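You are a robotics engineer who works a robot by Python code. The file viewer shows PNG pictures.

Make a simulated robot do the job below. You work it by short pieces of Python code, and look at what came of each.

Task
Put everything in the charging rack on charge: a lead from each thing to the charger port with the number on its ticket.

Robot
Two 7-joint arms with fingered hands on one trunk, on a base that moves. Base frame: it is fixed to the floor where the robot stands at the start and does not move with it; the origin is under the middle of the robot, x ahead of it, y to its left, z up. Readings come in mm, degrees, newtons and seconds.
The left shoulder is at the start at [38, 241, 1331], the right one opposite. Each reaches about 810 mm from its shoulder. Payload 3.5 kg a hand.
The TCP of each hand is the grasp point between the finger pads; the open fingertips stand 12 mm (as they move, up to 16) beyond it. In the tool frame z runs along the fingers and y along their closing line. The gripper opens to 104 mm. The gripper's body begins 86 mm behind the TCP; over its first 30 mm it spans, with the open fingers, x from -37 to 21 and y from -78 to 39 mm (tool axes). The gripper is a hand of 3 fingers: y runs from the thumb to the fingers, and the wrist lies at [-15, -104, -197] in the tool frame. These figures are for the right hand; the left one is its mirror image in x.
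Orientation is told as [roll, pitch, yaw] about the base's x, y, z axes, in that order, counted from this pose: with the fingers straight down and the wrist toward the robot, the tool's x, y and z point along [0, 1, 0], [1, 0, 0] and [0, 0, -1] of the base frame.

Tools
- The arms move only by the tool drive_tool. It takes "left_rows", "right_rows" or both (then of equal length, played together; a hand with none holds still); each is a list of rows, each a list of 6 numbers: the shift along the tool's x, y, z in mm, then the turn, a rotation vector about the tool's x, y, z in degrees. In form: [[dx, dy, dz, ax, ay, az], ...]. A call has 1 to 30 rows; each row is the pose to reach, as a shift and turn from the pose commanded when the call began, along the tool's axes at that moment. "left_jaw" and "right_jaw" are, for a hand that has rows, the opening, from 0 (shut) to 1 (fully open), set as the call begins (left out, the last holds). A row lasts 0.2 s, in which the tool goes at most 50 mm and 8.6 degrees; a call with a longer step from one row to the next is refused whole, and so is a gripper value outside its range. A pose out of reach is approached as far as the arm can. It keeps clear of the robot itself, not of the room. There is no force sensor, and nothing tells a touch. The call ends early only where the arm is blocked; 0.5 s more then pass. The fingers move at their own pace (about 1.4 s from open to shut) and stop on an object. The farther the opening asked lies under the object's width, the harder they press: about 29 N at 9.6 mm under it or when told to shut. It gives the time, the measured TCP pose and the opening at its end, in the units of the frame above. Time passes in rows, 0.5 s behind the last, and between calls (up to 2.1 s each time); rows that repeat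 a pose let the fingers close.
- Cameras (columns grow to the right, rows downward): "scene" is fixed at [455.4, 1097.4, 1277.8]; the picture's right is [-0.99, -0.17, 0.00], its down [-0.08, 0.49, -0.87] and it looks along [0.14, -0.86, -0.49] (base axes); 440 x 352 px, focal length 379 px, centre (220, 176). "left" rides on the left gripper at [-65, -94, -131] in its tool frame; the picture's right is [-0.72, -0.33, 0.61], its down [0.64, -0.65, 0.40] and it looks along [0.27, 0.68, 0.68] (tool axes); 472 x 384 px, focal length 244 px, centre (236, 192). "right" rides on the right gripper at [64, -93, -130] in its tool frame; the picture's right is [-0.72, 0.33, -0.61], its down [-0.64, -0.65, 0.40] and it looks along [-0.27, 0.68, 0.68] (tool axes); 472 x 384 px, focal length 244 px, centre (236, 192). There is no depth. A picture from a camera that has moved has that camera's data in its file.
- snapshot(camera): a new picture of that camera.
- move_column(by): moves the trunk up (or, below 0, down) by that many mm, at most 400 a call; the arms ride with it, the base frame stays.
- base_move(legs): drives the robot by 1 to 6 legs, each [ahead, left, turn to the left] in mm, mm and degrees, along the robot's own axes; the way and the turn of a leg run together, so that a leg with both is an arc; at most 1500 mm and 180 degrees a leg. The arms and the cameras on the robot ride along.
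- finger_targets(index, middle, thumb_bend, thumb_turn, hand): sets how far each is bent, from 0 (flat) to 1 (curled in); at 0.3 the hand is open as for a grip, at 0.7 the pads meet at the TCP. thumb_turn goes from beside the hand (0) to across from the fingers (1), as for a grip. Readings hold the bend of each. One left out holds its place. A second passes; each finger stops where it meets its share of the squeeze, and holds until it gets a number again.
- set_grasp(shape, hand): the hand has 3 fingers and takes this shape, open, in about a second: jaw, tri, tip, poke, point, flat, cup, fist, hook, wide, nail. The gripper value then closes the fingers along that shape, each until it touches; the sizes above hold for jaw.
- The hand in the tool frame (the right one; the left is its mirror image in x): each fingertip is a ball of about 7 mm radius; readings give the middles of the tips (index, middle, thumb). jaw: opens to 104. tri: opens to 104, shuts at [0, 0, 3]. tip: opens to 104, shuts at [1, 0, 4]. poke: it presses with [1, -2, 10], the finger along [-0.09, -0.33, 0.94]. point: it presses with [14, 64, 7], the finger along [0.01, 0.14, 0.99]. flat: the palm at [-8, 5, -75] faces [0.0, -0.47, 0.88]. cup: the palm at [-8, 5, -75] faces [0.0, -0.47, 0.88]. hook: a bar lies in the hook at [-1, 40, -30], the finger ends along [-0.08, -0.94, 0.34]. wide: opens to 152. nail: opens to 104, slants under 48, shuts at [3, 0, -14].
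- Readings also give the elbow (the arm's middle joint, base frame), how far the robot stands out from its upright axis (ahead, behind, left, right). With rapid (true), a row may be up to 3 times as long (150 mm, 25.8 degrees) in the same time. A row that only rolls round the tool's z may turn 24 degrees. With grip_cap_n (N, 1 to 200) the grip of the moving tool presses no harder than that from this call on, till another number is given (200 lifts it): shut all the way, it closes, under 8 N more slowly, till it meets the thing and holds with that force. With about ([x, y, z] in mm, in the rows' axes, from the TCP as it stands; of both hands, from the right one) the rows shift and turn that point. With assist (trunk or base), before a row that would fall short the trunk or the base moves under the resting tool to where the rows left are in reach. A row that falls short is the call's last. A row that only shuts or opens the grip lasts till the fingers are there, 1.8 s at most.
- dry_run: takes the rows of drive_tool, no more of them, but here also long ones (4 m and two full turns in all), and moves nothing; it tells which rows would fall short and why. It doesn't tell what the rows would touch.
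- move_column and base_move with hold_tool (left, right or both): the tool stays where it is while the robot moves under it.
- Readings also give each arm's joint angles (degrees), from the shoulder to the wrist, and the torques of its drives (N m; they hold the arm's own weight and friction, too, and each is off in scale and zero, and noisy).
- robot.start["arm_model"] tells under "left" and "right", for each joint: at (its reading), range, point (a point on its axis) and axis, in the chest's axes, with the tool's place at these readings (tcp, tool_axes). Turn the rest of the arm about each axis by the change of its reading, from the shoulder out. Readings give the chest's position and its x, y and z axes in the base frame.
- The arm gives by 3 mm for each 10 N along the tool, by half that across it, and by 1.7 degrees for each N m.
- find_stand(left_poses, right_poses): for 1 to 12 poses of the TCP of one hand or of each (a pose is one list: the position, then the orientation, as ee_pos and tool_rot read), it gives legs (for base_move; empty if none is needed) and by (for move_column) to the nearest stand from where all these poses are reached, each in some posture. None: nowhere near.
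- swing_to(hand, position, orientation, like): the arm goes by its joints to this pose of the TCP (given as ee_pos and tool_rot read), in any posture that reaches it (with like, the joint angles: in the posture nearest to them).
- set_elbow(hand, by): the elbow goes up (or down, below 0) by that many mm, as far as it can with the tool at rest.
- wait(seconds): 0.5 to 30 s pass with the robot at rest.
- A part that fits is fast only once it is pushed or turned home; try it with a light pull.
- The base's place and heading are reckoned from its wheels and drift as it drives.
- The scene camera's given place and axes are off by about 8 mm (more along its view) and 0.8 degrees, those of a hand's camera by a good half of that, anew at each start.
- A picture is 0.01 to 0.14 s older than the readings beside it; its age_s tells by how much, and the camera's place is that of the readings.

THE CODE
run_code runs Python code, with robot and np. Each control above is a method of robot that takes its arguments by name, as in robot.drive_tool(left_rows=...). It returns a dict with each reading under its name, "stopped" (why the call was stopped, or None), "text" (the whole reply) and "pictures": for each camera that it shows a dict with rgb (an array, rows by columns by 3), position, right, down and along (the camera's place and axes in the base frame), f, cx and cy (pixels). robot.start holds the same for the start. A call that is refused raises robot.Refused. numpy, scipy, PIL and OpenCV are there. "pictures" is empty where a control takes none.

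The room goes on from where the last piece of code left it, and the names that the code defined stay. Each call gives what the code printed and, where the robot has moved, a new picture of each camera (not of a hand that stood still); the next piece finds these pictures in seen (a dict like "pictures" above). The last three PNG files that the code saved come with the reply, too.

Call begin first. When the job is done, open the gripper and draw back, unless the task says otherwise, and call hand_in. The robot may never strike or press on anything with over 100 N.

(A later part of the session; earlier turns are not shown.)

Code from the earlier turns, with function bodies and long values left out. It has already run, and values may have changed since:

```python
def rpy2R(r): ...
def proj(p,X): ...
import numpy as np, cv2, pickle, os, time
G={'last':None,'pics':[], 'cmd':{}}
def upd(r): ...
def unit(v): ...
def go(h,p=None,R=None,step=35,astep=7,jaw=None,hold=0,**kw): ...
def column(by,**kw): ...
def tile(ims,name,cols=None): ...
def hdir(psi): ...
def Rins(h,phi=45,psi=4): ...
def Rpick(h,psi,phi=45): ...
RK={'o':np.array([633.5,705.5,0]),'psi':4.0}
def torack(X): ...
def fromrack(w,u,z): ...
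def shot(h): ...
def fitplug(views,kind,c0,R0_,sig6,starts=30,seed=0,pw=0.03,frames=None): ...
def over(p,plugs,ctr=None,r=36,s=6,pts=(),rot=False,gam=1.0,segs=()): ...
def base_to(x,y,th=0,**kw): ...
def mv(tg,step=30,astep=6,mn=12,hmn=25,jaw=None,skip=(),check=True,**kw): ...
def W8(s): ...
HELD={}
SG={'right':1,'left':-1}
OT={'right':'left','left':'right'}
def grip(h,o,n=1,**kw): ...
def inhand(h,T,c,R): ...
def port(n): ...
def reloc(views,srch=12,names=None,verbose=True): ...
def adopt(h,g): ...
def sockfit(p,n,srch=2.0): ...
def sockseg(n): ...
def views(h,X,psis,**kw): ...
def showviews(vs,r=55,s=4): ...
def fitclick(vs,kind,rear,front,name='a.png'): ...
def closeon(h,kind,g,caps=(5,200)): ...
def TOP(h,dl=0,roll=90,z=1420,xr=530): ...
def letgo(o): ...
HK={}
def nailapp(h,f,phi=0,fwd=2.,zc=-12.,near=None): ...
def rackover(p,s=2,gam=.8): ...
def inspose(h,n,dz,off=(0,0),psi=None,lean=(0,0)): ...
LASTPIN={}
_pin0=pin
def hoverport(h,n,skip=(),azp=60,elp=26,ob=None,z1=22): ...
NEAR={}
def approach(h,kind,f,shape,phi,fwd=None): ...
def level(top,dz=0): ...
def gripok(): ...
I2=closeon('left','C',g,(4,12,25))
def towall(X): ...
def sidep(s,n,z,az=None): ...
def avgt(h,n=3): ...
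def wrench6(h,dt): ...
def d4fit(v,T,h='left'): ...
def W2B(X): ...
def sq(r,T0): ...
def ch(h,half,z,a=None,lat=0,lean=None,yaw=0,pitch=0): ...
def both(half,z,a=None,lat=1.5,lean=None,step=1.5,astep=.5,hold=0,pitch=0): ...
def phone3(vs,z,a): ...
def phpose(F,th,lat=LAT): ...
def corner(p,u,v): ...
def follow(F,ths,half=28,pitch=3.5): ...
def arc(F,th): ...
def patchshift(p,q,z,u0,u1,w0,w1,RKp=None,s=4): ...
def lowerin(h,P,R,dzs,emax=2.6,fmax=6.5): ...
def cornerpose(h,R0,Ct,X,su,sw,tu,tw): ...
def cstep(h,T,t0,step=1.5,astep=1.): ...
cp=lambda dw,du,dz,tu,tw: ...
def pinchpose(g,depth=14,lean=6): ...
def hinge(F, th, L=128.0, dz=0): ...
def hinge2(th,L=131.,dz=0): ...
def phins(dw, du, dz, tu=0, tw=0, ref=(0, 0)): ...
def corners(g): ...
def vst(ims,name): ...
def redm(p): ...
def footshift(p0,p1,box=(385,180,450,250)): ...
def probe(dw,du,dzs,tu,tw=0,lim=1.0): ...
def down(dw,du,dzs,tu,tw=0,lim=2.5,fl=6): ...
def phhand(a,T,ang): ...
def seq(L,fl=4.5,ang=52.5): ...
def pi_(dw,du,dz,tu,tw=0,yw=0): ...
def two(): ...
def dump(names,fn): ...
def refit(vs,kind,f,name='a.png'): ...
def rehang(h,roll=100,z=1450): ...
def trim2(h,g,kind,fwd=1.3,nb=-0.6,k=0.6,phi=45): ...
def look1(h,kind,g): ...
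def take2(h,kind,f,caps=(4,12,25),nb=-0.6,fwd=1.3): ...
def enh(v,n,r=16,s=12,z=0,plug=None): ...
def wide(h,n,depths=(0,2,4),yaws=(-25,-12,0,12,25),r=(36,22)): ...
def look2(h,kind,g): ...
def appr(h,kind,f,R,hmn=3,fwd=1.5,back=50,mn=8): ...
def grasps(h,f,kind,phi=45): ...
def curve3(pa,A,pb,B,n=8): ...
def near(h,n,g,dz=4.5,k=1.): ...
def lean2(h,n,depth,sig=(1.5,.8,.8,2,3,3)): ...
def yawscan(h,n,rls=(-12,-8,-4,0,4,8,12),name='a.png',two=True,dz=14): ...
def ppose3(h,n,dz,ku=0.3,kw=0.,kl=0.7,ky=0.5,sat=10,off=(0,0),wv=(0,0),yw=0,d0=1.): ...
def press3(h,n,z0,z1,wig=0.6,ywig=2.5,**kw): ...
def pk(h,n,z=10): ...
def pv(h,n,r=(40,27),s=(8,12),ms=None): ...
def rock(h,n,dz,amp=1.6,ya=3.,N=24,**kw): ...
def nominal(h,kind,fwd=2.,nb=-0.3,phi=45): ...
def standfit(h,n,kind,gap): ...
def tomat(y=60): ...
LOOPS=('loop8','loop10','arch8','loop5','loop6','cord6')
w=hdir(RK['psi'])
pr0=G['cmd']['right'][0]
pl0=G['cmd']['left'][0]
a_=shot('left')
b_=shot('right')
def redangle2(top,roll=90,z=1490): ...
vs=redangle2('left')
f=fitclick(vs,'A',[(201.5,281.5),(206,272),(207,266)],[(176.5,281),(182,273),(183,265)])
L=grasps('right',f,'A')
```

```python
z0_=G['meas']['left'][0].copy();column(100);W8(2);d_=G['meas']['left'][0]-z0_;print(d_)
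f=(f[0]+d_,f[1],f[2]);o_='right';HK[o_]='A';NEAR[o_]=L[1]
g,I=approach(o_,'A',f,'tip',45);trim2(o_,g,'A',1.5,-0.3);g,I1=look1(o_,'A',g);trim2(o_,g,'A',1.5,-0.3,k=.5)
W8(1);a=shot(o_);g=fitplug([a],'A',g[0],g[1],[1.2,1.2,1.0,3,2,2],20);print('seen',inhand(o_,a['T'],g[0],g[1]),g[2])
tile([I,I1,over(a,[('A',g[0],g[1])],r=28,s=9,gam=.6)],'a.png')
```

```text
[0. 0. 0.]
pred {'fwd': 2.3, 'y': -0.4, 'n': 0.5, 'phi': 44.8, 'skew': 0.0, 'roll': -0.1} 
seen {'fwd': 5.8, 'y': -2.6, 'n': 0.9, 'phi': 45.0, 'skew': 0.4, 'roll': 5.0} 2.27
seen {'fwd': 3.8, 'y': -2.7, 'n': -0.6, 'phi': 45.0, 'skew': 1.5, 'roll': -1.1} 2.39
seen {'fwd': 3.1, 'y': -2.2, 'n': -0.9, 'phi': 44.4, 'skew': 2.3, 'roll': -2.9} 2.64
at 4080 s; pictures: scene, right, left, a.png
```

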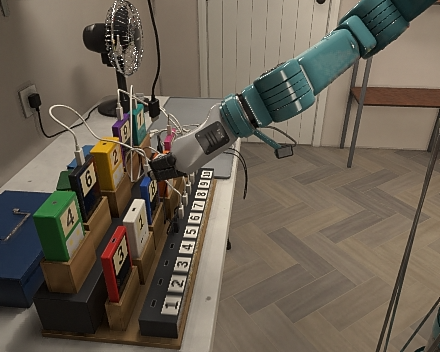

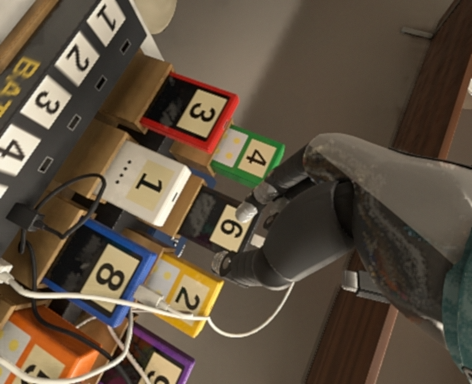

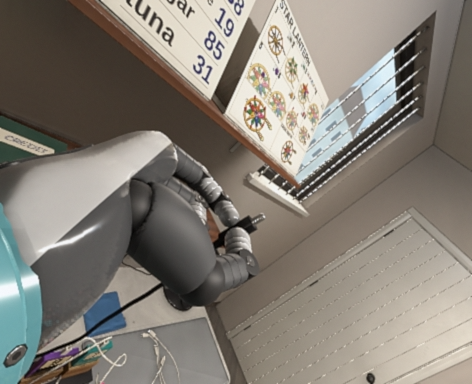

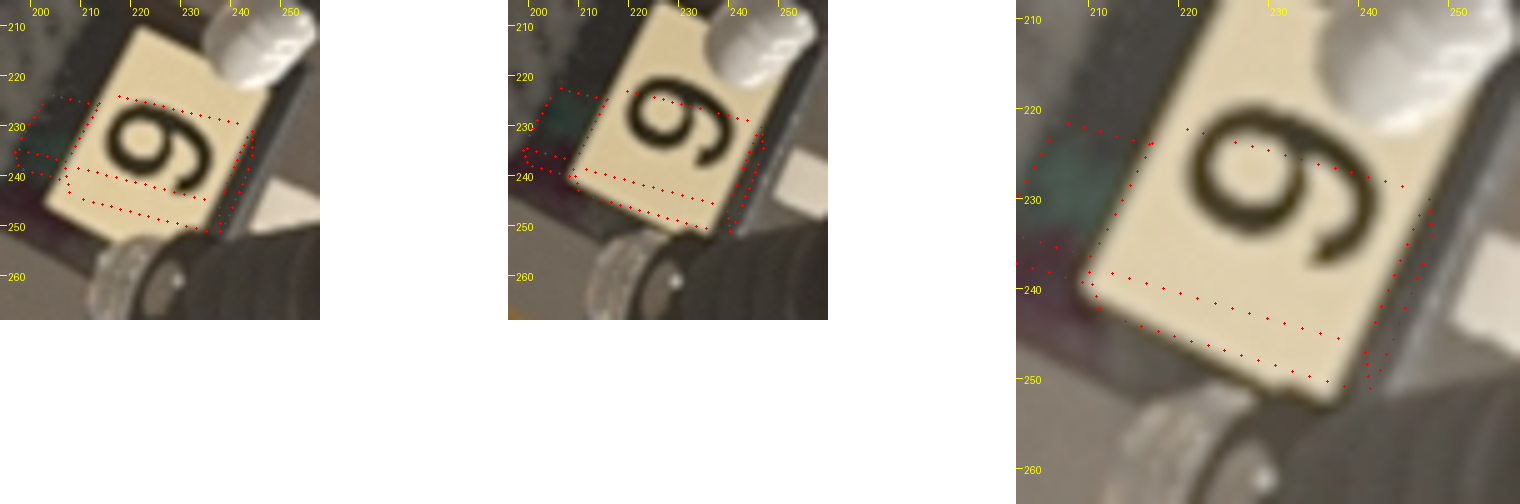

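```python
d_=np.array(G['last']['left_ee_pos'])-z0_;print(d_,G['cmd']['left'][0])
f=(f[0]+d_,f[1],f[2])
p_,R_=G['cmd'][o_];mv({o_:[(p_-60*unit(R_[:,2]*[1,1,0]),None),(p_-75*unit(R_[:,2]*[1,1,0])+[0,0,110],None)]},step=15,skip=LOOPS)
NEAR[o_]=L[1]
g,I=approach(o_,'A',f,'tip',45)
tile([I],'a.png')
```

```text
[ -0.7   0.4 100. ] [ 592.   628.5 1588.6]
pred {'fwd': 2.2, 'y': 0.3, 'n': -0.1, 'phi': 44.9, 'skew': -0.0, 'roll': -0.2} 
seen {'fwd': 3.0, 'y': 4.2, 'n': -1.9, 'phi': 45.1, 'skew': -0.0, 'roll': 2.8} 2.32
at 4087 s; pictures: scene, right, a.png
```

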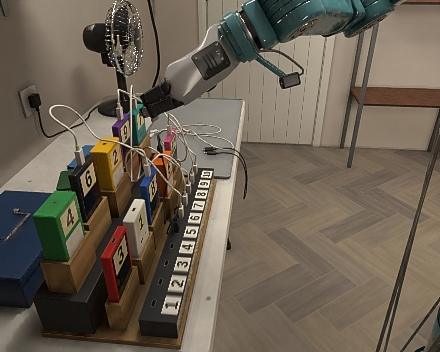

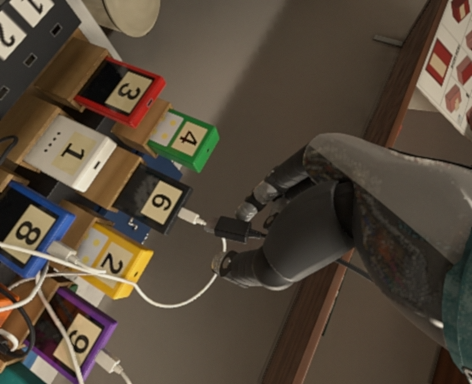

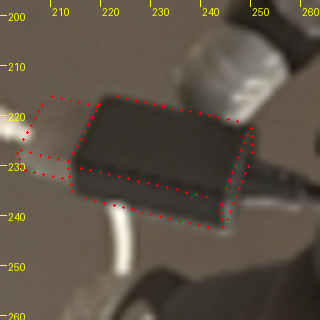

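```python
trim2(o_,g,'A',1.5,-0.3);g,I1=look1(o_,'A',g);trim2(o_,g,'A',1.5,-0.3,k=.5)
W8(1);a=shot(o_);g=fitplug([a],'A',g[0],g[1],[1.2,1.2,1.0,3,2,2],20);print('seen',inhand(o_,a['T'],g[0],g[1]),g[2])
tile([I1,over(a,[('A',g[0],g[1])],r=28,s=10,gam=.6)],'a.png')
```

```text
seen {'fwd': 1.5, 'y': 0.2, 'n': -0.1, 'phi': 44.8, 'skew': 0.0, 'roll': 1.6} 3.04
seen {'fwd': 1.6, 'y': 0.9, 'n': 0.1, 'phi': 45.0, 'skew': -0.6, 'roll': 0.7} 2.99
at 4090 s; pictures: scene, right, a.png
```

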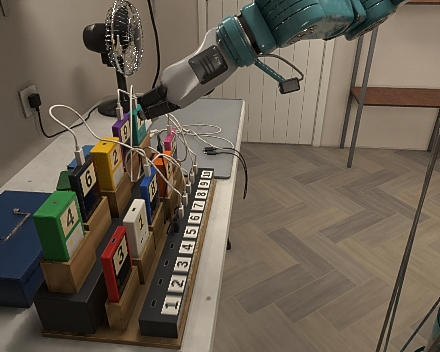

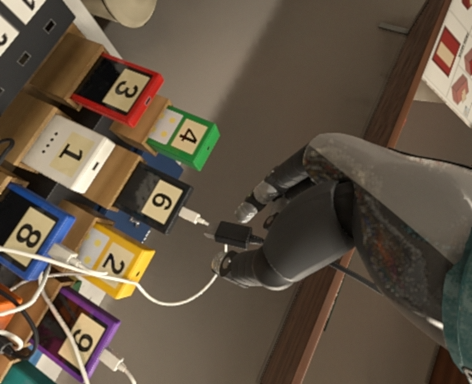

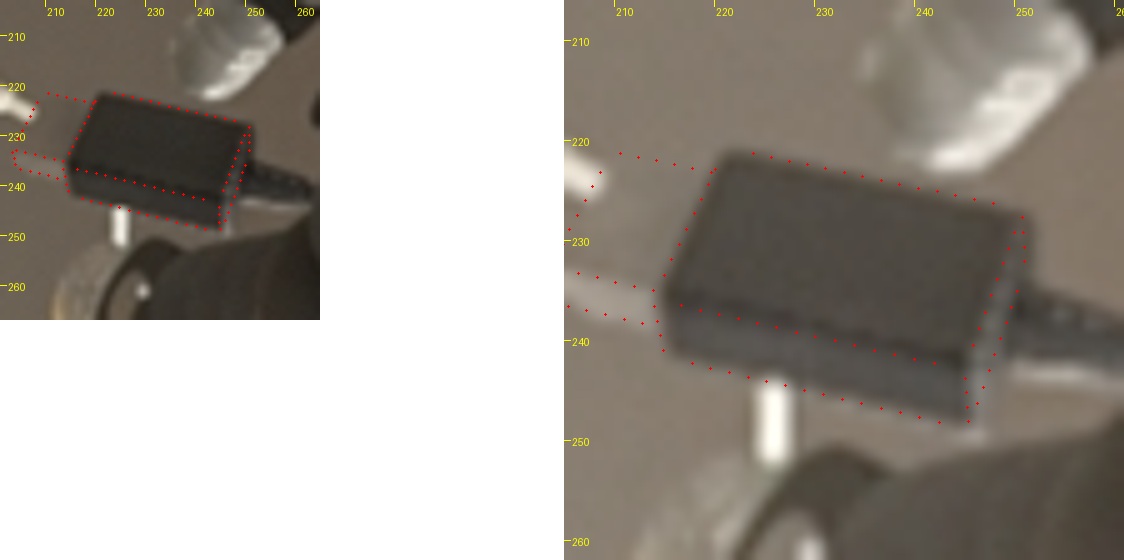

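```python
I2=closeon(o_,'A',g,(4,12,25));gripok()
level('left',dz=110);column(-100);gripok()
base_to(105,610,hold_tool='both')
vs=[shot('left'),shot('right')];reloc(vs,20);print(RK);w=hdir(RK['psi']); uu=-hdir(RK['psi']+90)
tile([rackover(v) for v in vs],'a.png');I2.save('b.png');print(G['last']['chest position'],[torack(G['cmd'][q][0]) for q in ('left','right')])
```

```text
right {'fwd': 3.0, 'y': -0.1, 'n': 1.6, 'phi': 44.9, 'skew': -1.8, 'roll': 0.5} 2.21
7.0 [[0.9, 11.1, 4.4], [-8.5, -3.2, -58.1], [-0.2, -13.5, 3.1]]
left [-4.4, 2.7, -14.2] [-2.3, -7.3, -14.8]
Traceback (most recent call last):
  File "code571", line 1, in <module>
    I2=closeon(o_,'A',g,(4,12,25));gripok()
                                   ~~~~~~^^
Exception: grip doubtful left
at 4094 s; pictures: scene, right, left
```

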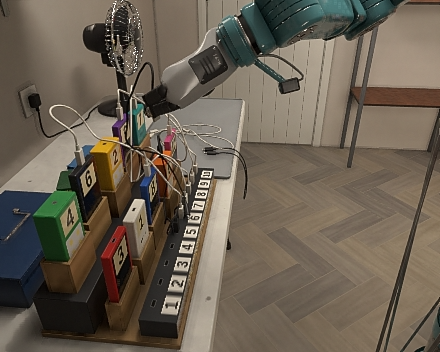

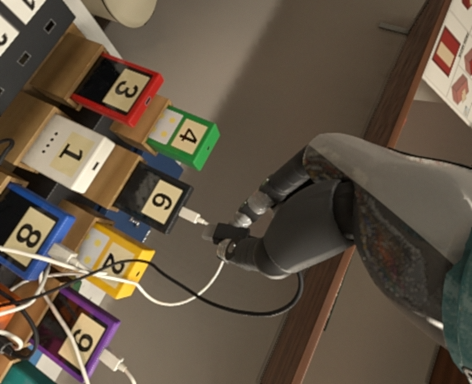

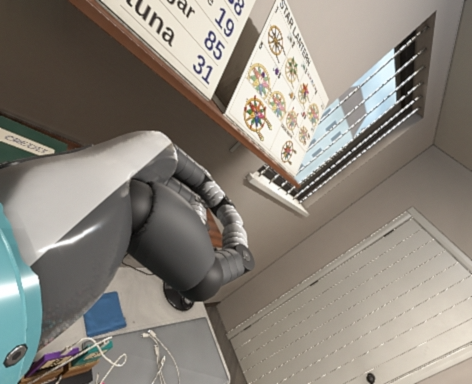

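```python
HELD.pop('left',None);open('/workdir/notes.txt','a').write('\nMISHAP t=4094: barrel slipped from nail grip after 160 s, end fell on rack (A held).\n')
b=G['last']['robot x, y, heading'];c0=np.array([b[0]+525,b[1],0]);Y=np.array([0,1.,0]);Z=np.array([0,0,1.])
print(torack(G['cmd']['right'][0]))
mv({'left':[(c0+130*Y+1480*Z,rpy2R([-85,0,0])),(c0+220*Y+1320*Z,Rpick('left',-100,45)),(c0+240*Y+1160*Z,Rpick('left',-150,45)),(fromrack(-90,-10,1030),Rins('left',40,4))]},step=25)
a_=shot('left');b_=shot('right');s_=shot('scene') if False else None
tile([rackover(a_,3)],'a.png');gripok()
```

```text
[  -1.71  110.33 1076.24]
Traceback (most recent call last):
  File "code572", line 4, in <module>
    mv({'left':[(c0+130*Y+1480*Z,rpy2R([-85,0,0])),(c0+220*Y+1320*Z,Rpick('left',-100,45)),(c0+240*Y+1160*Z,Rpick('left',-150,45)),(fromrack(-90,-10,1030),Rins('left',40,4))]},step=25)
    ~~^^^^^^^^^^^^^^^^^^^^^^^^^^^^^^^^^^^^^^^^^^^^^^^^^^^^^^^^^^^^^^^^^^^^^^^^^^^^^^^^^^^^^^^^^^^^^^^^^^^^^^^^^^^^^^^^^^^^^^^^^^^^^^^^^^^^^^^^^^^^^^^^^^^^^^^^^^^^^^^^^^^^^^^^^^^^^^^^^^
Exception: hands 11
at 4094 s; pictures: none, as the robot has not moved
```

```python
mv({'left':[(c0+130*Y+1480*Z,rpy2R([-85,0,0])),(c0+250*Y+1320*Z,Rpick('left',-100,45)),(c0+290*Y+1160*Z,Rpick('left',-150,45)),(fromrack(-70,-80,1000),Rins('left',35,4))]},step=25)
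a_=shot('left')
tile([over(a_,[],fromrack(0,250,880),r=90,s=6,rot=True,gam=.6)],'a.png')
```

```text
Traceback (most recent call last):
  File "code573", line 1, in <module>
    mv({'left':[(c0+130*Y+1480*Z,rpy2R([-85,0,0])),(c0+250*Y+1320*Z,Rpick('left',-100,45)),(c0+290*Y+1160*Z,Rpick('left',-150,45)),(fromrack(-70,-80,1000),Rins('left',35,4))]},step=25)
    ~~^^^^^^^^^^^^^^^^^^^^^^^^^^^^^^^^^^^^^^^^^^^^^^^^^^^^^^^^^^^^^^^^^^^^^^^^^^^^^^^^^^^^^^^^^^^^^^^^^^^^^^^^^^^^^^^^^^^^^^^^^^^^^^^^^^^^^^^^^^^^^^^^^^^^^^^^^^^^^^^^^^^^^^^^^^^^^^^^^^
Exception: dry: left hand would fall short: row 11, 12, 13 (row 11: the arm is stretched; short by 4.0 mm and 1.0 degrees; another posture of the arm reaches the last pose; with assist the robot looks for a place from which the rows are in reach)
at 4094 s; pictures: scene
```

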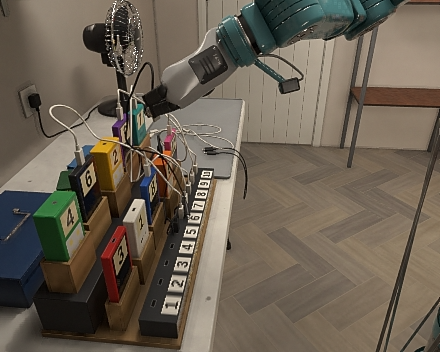

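```python
Xx=np.array([1.,0,0])
mv({'left':[(c0+130*Y+1480*Z,rpy2R([-85,0,0])),(c0+210*Y+1340*Z-30*Xx,Rpick('left',-100,45)),(c0+250*Y+1200*Z-40*Xx,Rpick('left',-150,45)),(fromrack(-70,-80,1020),Rins('left',35,4))]},step=25)
a_=shot('left')
tile([over(a_,[],fromrack(0,250,880),r=90,s=6,rot=True,gam=.6)],'a.png')
```

```text
at 4103 s; pictures: scene, left, a.png
```

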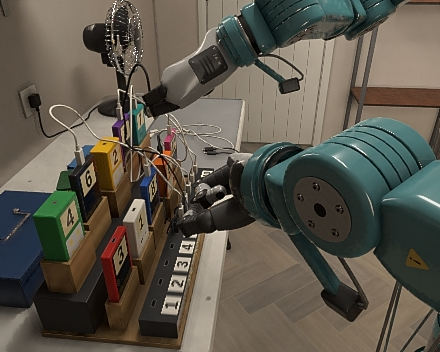

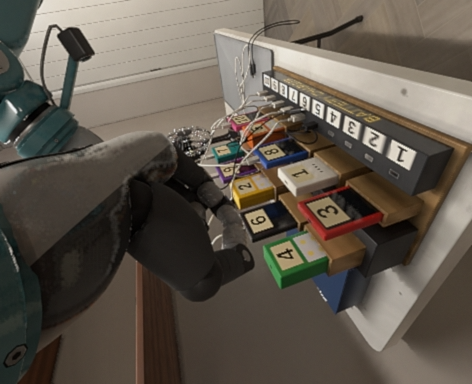

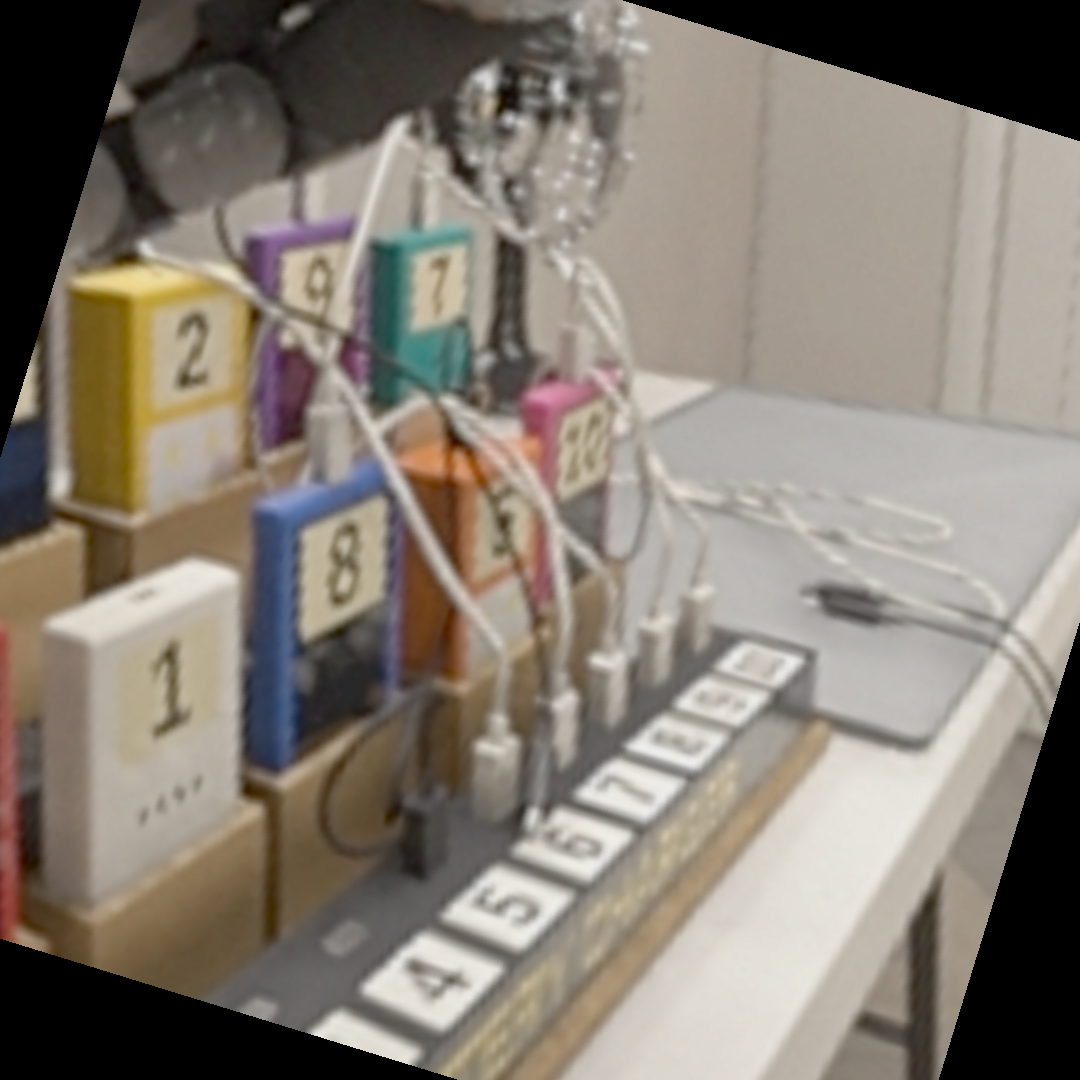

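```python
h='right';o='left';T=TOP('right',0,95,1590);print(T[0],torack(T[0]))
upd(robot.set_grasp(shape='tip',hand='left'))
mv({'right':[(fromrack(-45,200,1130),Rins('right',40,0)),(fromrack(-55,235,1220),Rpick('right',150,45)),(fromrack(-55,240,1360),Rpick('right',100,45)),(fromrack(-45,210,1500),rpy2R([85,0,0])),T]},step=18,jaw=None)
grip('left',0.06);W8(5);gripok()
vs=views('left',T[0]-[0,0,520],(-35,0,30),up_=55);showviews(vs,r=45,s=5)
```

```text
[ 589.9  568.1 1590. ] [ -24.87  182.58 1588.86]
right [0.9, 10.3, 4.4] [1.0, -13.3, 3.0]
at 4133 s; pictures: scene, right, left, a.png
```

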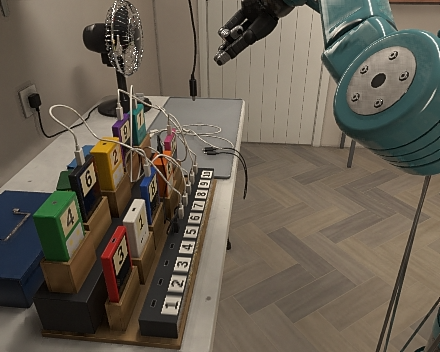

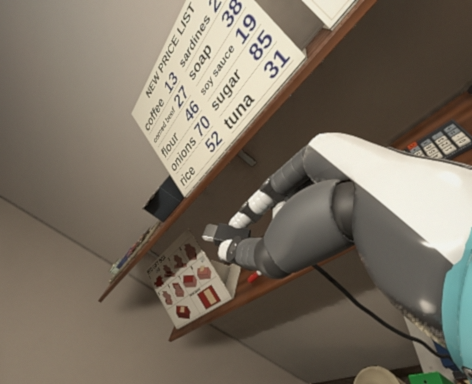

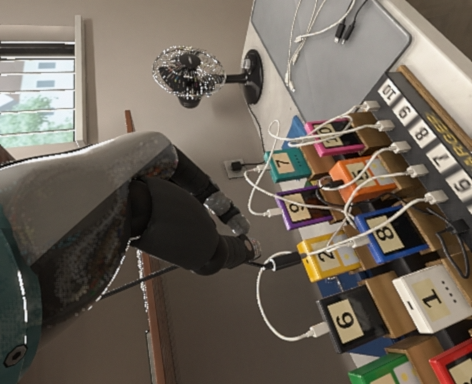

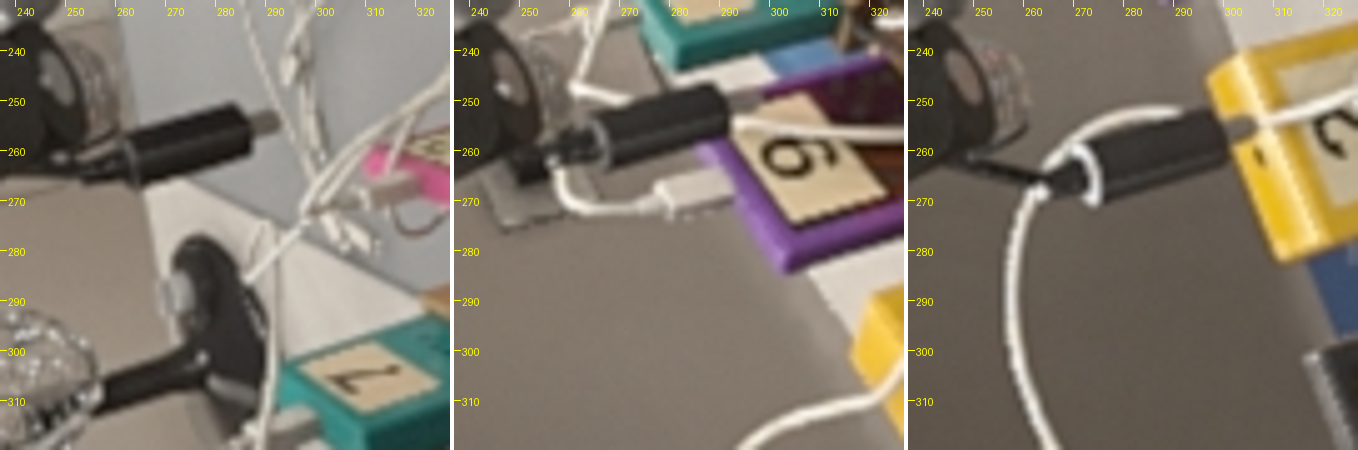

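```python
f=fitclick(vs,'B',[(262,262),(266,259),(272,265)],[(285,255.5),(290,252),(299,257)],name='b.png')
g,I=nailapp('left',f,phi=0,fwd=2.,zc=-12.5,near=Rins('left',0,5));I.resize((640,640)).save('a.png')
```

```text
B L 26.2 [0.03, 0.5, 0.56] [0.53, 0.15, 0.76] c [ 574.47  551.79 1079.66] axis [-0.01  0.   -1.  ] az -0 [4.23, 4.23] 4.24
pred [ -4.28  -0.96 -12.8 ] seen [ -4.14  -1.74 -13.42] 4.31 [[-1.7, 20.8, -13.9], [-2.0, -20.9, -14.9]]
at 4141 s; pictures: scene, left, b.png, a.png
```

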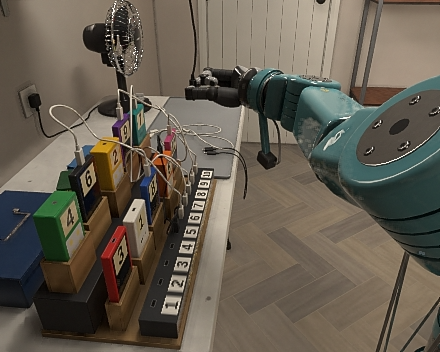

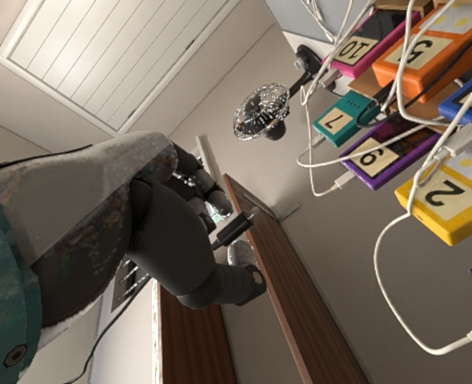

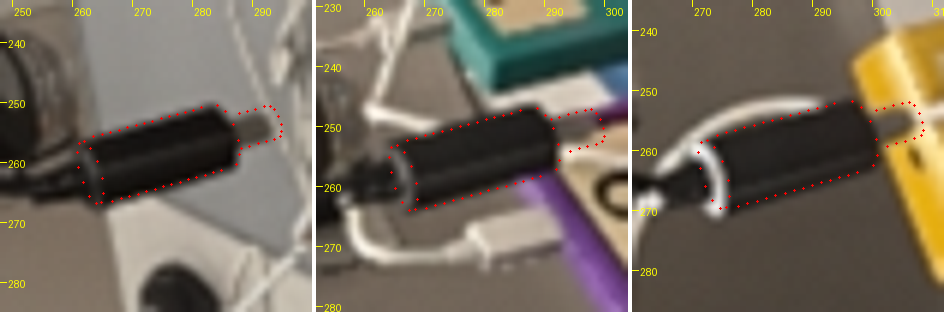

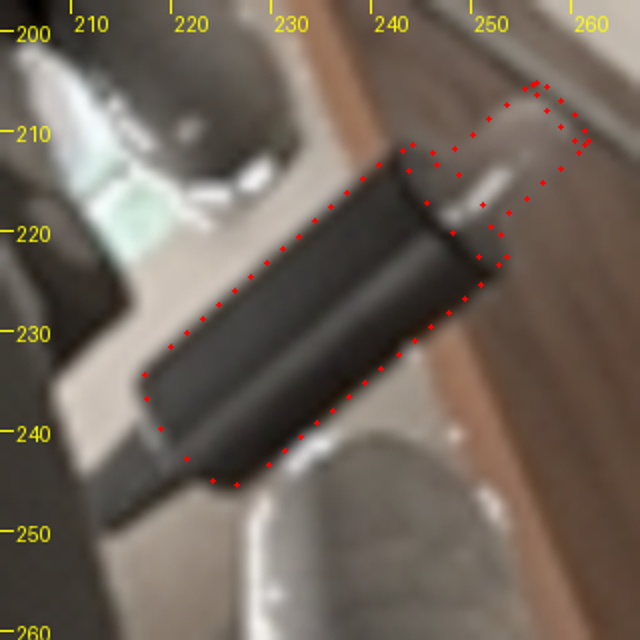

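```python
p_,R_=G['cmd']['left'];go('left',p_+R_@np.array([0,0,0.6]),R_,step=1)
T_=G['cmd']['left'];HELD['left']=('B',T_[1].T@(g[0]-T_[0]),T_[1].T@g[1])
grip('left',0.0,grip_cap_n=5);grip('left',0.0,grip_cap_n=11);v=shot('left');T_=v['T']
g=fitplug([v],'B',g[0],g[1],[1,.7,.7,0,2,2],14);HELD['left']=('B',T_[1].T@(g[0]-T_[0]),T_[1].T@g[1]);print(HELD['left'][1],HELD['left'][2][:,0],g[2]);gripok()
over(v,[('B',g[0],g[1])],r=32,s=8,gam=.7).save('b.png');tB=G['last']['time']
level('right',dz=110);column(-100);gripok()
base_to(105,610,hold_tool='both')
vs=[shot('left'),shot('right')];reloc(vs,20);print(RK);w=hdir(RK['psi']); uu=-hdir(RK['psi']+90)
tile([rackover(v) for v in vs],'a.png');print(G['last']['chest position'],[torack(G['cmd'][q][0]) for q in ('left','right')])
```

```text
[ -4.07  -2.35 -13.55] [-1.   -0.02  0.05] 2.64
right [1.3, 9.7, 4.1] [1.4, -13.5, 2.6]
left [-5.2, 8.0, -14.3] [-3.5, -13.3, -15.9]
right [1.3, 9.7, 4.1] [0.0, -13.1, 3.4]
left [-5.2, 8.0, -14.3] [-2.9, -12.1, -15.8]
reloc n 12 shift [ 0.21 -1.3   0.01 -1.47] err med/max 0.31 0.53
reloc n 13 shift [-0.01  0.02 -0.01  0.04] err med/max 0.31 0.52
{'o': array([580.3 , 750.83,  -0.3 ]), 'psi': np.float64(10.807041481983582)}
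[130.7, 611.9, 1274.4] [array([   1.68,   13.08, 1079.6 ]), array([ -49.94,  288.28, 1079.3 ])]
at 4157 s; pictures: scene, right, left, b.png, a.png
```

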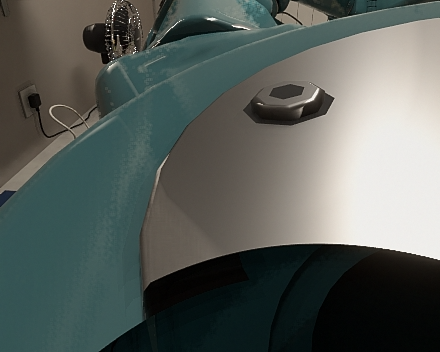

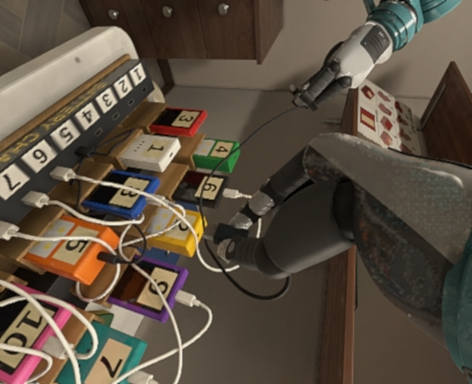

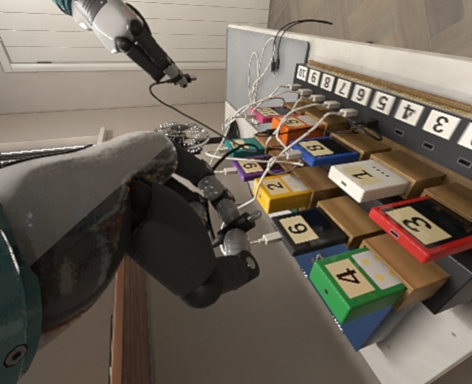

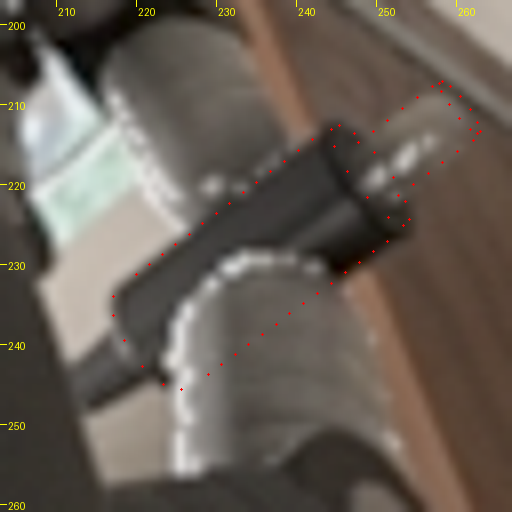

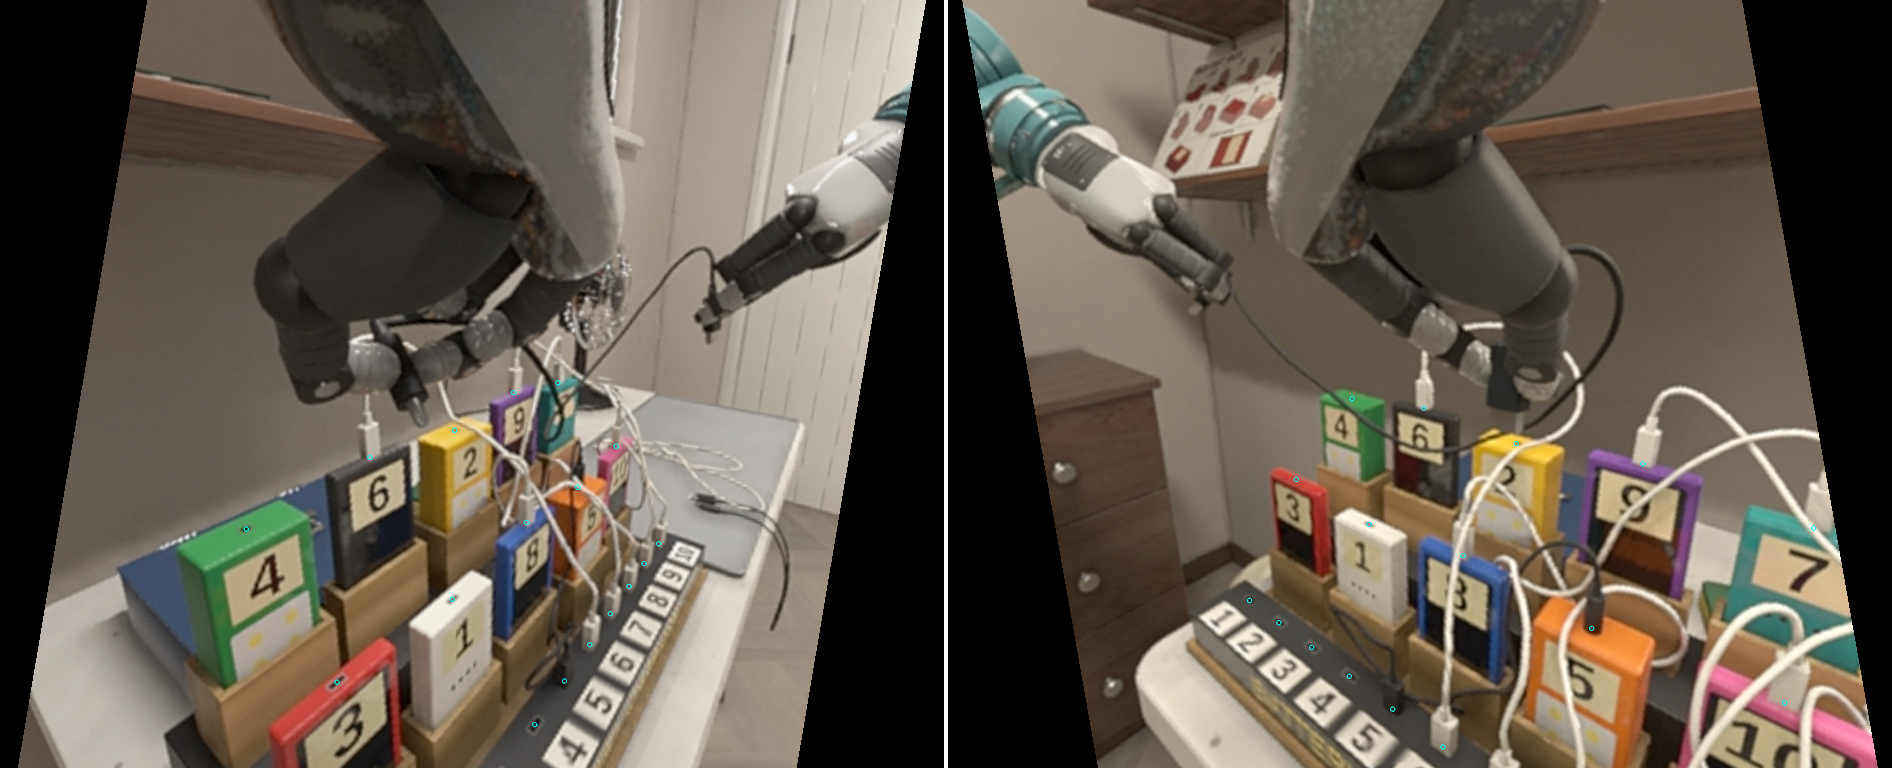

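```python
h='right';o='left';n='p4'
mv({'left':(fromrack(-45,0,1030),None),'right':(fromrack(-90,220,980),None)},step=20)
LASTPIN.clear(); g=hoverport(h,n,skip=LOOPS,azp=60,elp=22)
adopt(h,g)
mv({h:inspose(h,n,5)},step=3,check=False);W8(.5)
g=yawscan(h,n,name='b.png')
```

```text
obs [564.54 777.35 853.19] el,az,D,clr,hh,los,phi,dps [20, 60, 320, 51, 67, 14, 45, 0]
no pin in left
p4 tip(w,u,z) [-2.89  2.28  9.15] pred [-0.   0.5 10.1] lean(w,u) -4.3 -0.7 yaw -1.0 sc 2.33 pins [[-0.2, -0.7, -1.4], [0.0]]
{'fwd': 4.0, 'y': -2.0, 'n': 0.7, 'phi': 40.7, 'skew': -1.1, 'roll': 1.7}
no pin in left
-12 [-0.6 -0.2  5.6] lean -0.3 -2.0 yaw 11.8 2.3
-8 [-0.9  0.1  5.6] lean -0.6 -1.4 yaw 7.9 2.35
-4 [-1.   0.3  5.6] lean -0.7 -1.2 yaw 4.0 2.38
0 [-1.4  0.5  5.7] lean -0.9 -0.6 yaw -0.0 2.41
4 [-1.4  0.4  5.8] lean -0.6 -0.6 yaw -4.0 2.41
8 [-1.2  0.4  5.7] lean -0.6 -0.0 yaw -8.0 2.38
12 [-1.2  0.3  5.8] lean -0.1 0.1 yaw -11.9 2.32
=> tip [-1.2  0.4  5.7] yaw -1.4 [[1.3, 9.7, 4.1], [0.6, -13.5, 2.4]] [[0.2, -0.6, -0.9], [0.0]]
at 4166 s; pictures: scene, right, left, a.png, b.png
```

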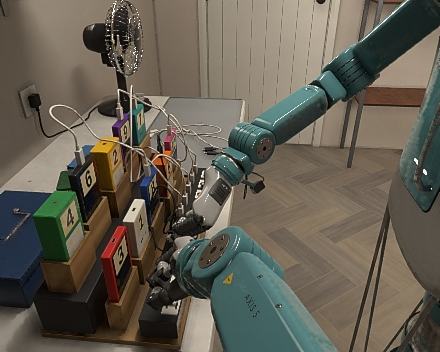

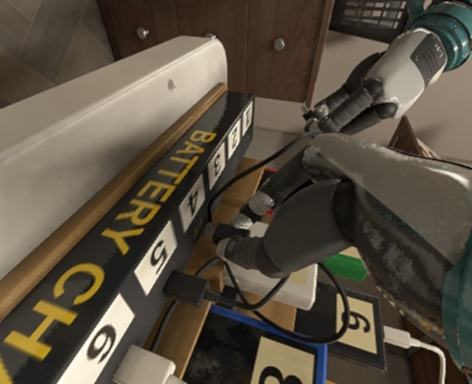

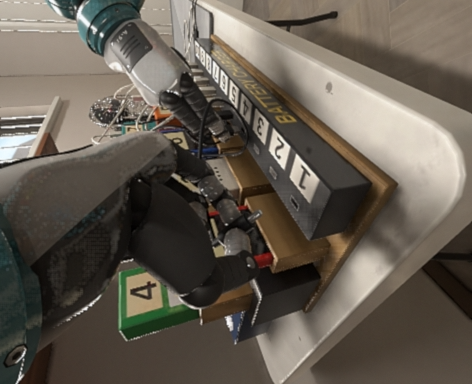

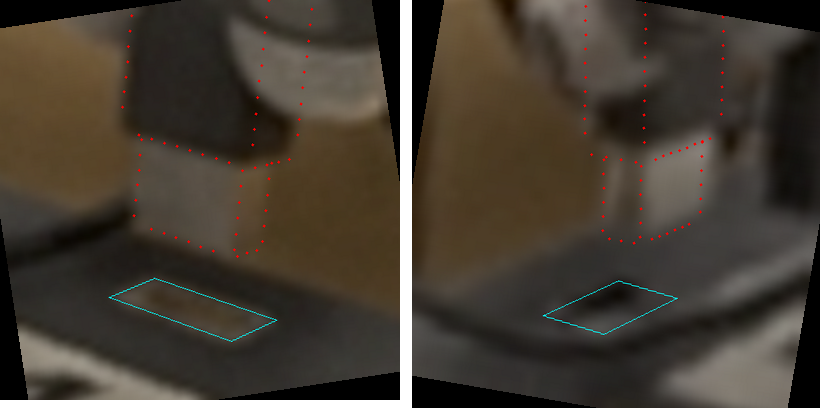

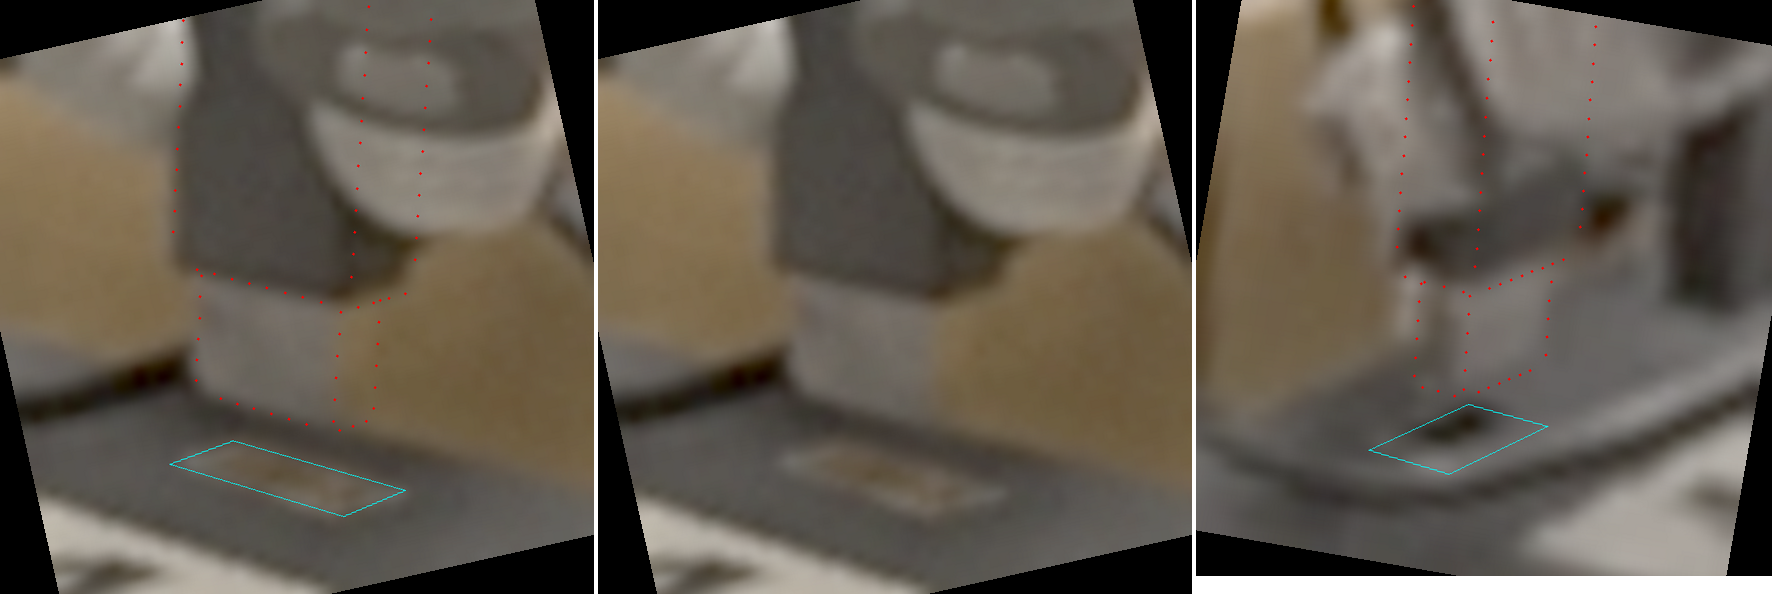

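```python
vl=shot('left')
for m in ('p1','p2','p3','p4','p5','p6'):
    q=_pin0(vl,m,3);print(m,q.get('pinshift'),sockfit(vl,m),proj(vl,port(m)))
tile([over(vl,[],port('p3')+[0,0,10],r=55,s=9,rot=True,gam=.5,segs=sum([sockseg(m) for m in ('p2','p3','p4')],[]))],'a.png')
```

```text
p1 [-0.38  0.16 -0.73] (array([294.44, 203.24]), 0.7747454860186094) [295.35 203.  ]
p2 [-0.41 -0.02 -0.64] (array([273.15, 173.02]), 0.8126590357492631) [273.8  172.65]
p3 [-1.11 -0.84 -0.51] (array([256.72, 150.17]), 0.811115717545943) [257.06 148.93]
no pin in left
p4 None (array([242.72, 130.29]), 0.4862892158661595) [243.53 129.93]
p5 [-1.76 -0.63 -1.75] (array([231.29, 115.73]), 0.6116188944307475) [232.48 114.32]
p6 [-0.9  -2.13  4.15] None [223.29 101.35]
at 4166 s; pictures: a.png
```

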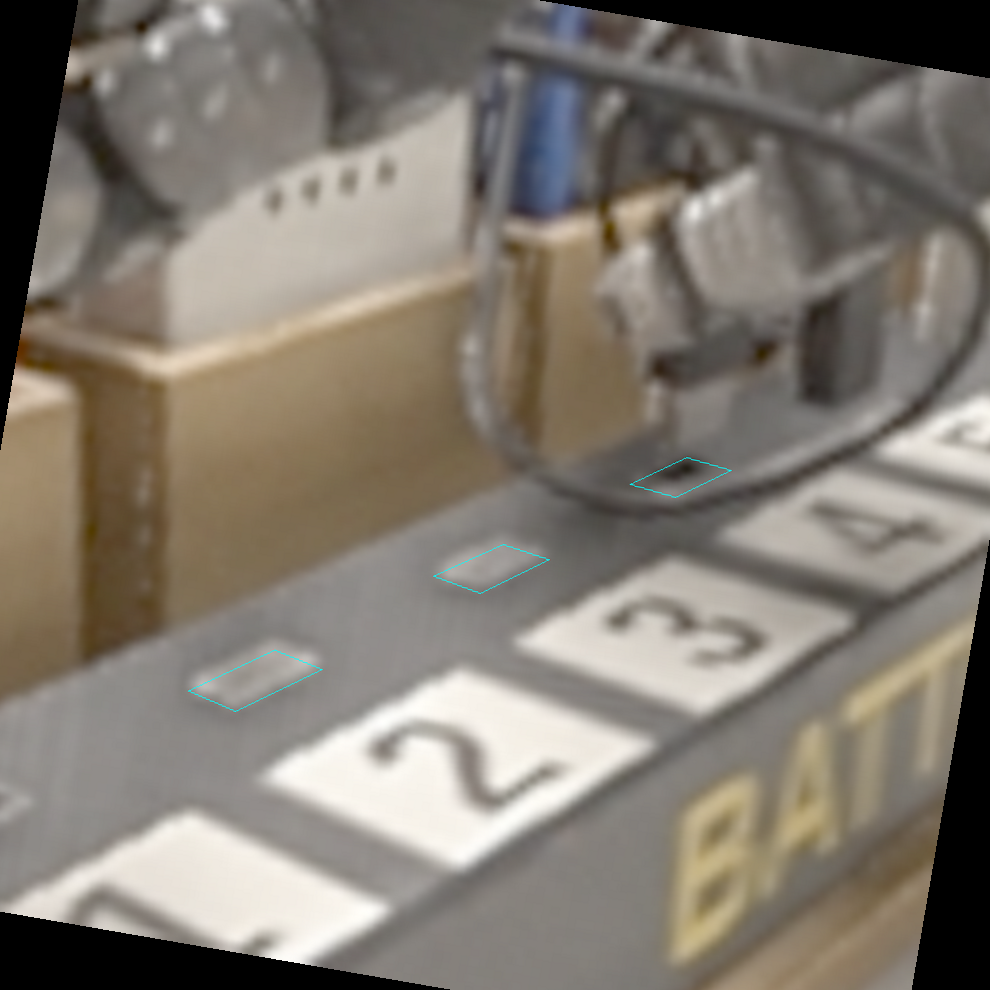

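```python
dep=(port(n)-vl['position'])@vl['along'];sh=-(-0.7*vl['right']+0.65*vl['down'])*dep/vl['f'];print(sh)
LASTPIN[('left',n)]=sh
g=yawscan(h,n,rls=(-4,0,4,8),name='b.png')
adopt(h,g)
mv({h:inspose(h,n,3)},step=2,check=False);W8(.5)
g=yawscan(h,n,rls=(-8,-4,0,4,8))
```

```text
[-0.63 -0.39 -0.99]
no pin in left
-4 [-1.7  0.6  5.6] lean -1.3 -0.8 yaw 3.9 2.4
0 [-1.8  0.8  5.7] lean -1.4 -0.2 yaw -0.0 2.42
4 [-2.   0.8  5.8] lean -1.5 -0.1 yaw -4.0 2.42
8 [-2.   0.8  5.7] lean -1.5 0.4 yaw -8.0 2.4
=> tip [-1.9  0.8  5.7] yaw -2.0 [[1.3, 9.7, 4.1], [0.6, -13.5, 2.4]] [[0.2, -0.6, -0.9], [-0.6, -0.4, -1.0]]
no pin in right
no pin in left
-8 [ 0.2 -0.2  2.6] lean -0.1 -1.0 yaw 7.9 2.31
-4 [ 0.  -0.   2.6] lean -0.3 -0.7 yaw 4.0 2.36
0 [-0.1  0.1  2.7] lean -0.0 -0.2 yaw -0.0 2.38
4 [ 0.4 -0.   2.6] lean 1.3 -0.4 yaw -4.0 2.37
8 [-0.4  0.6  2.8] lean 0.1 0.8 yaw -8.0 2.31
=> tip [0.1 0.1 2.7] yaw -0.3 [[1.3, 9.7, 4.1], [0.6, -13.5, 2.4]] [[0.2, -0.6, -0.9], [-0.6, -0.4, -1.0]]
at 4168 s; pictures: scene, right, b.png, a.png
```

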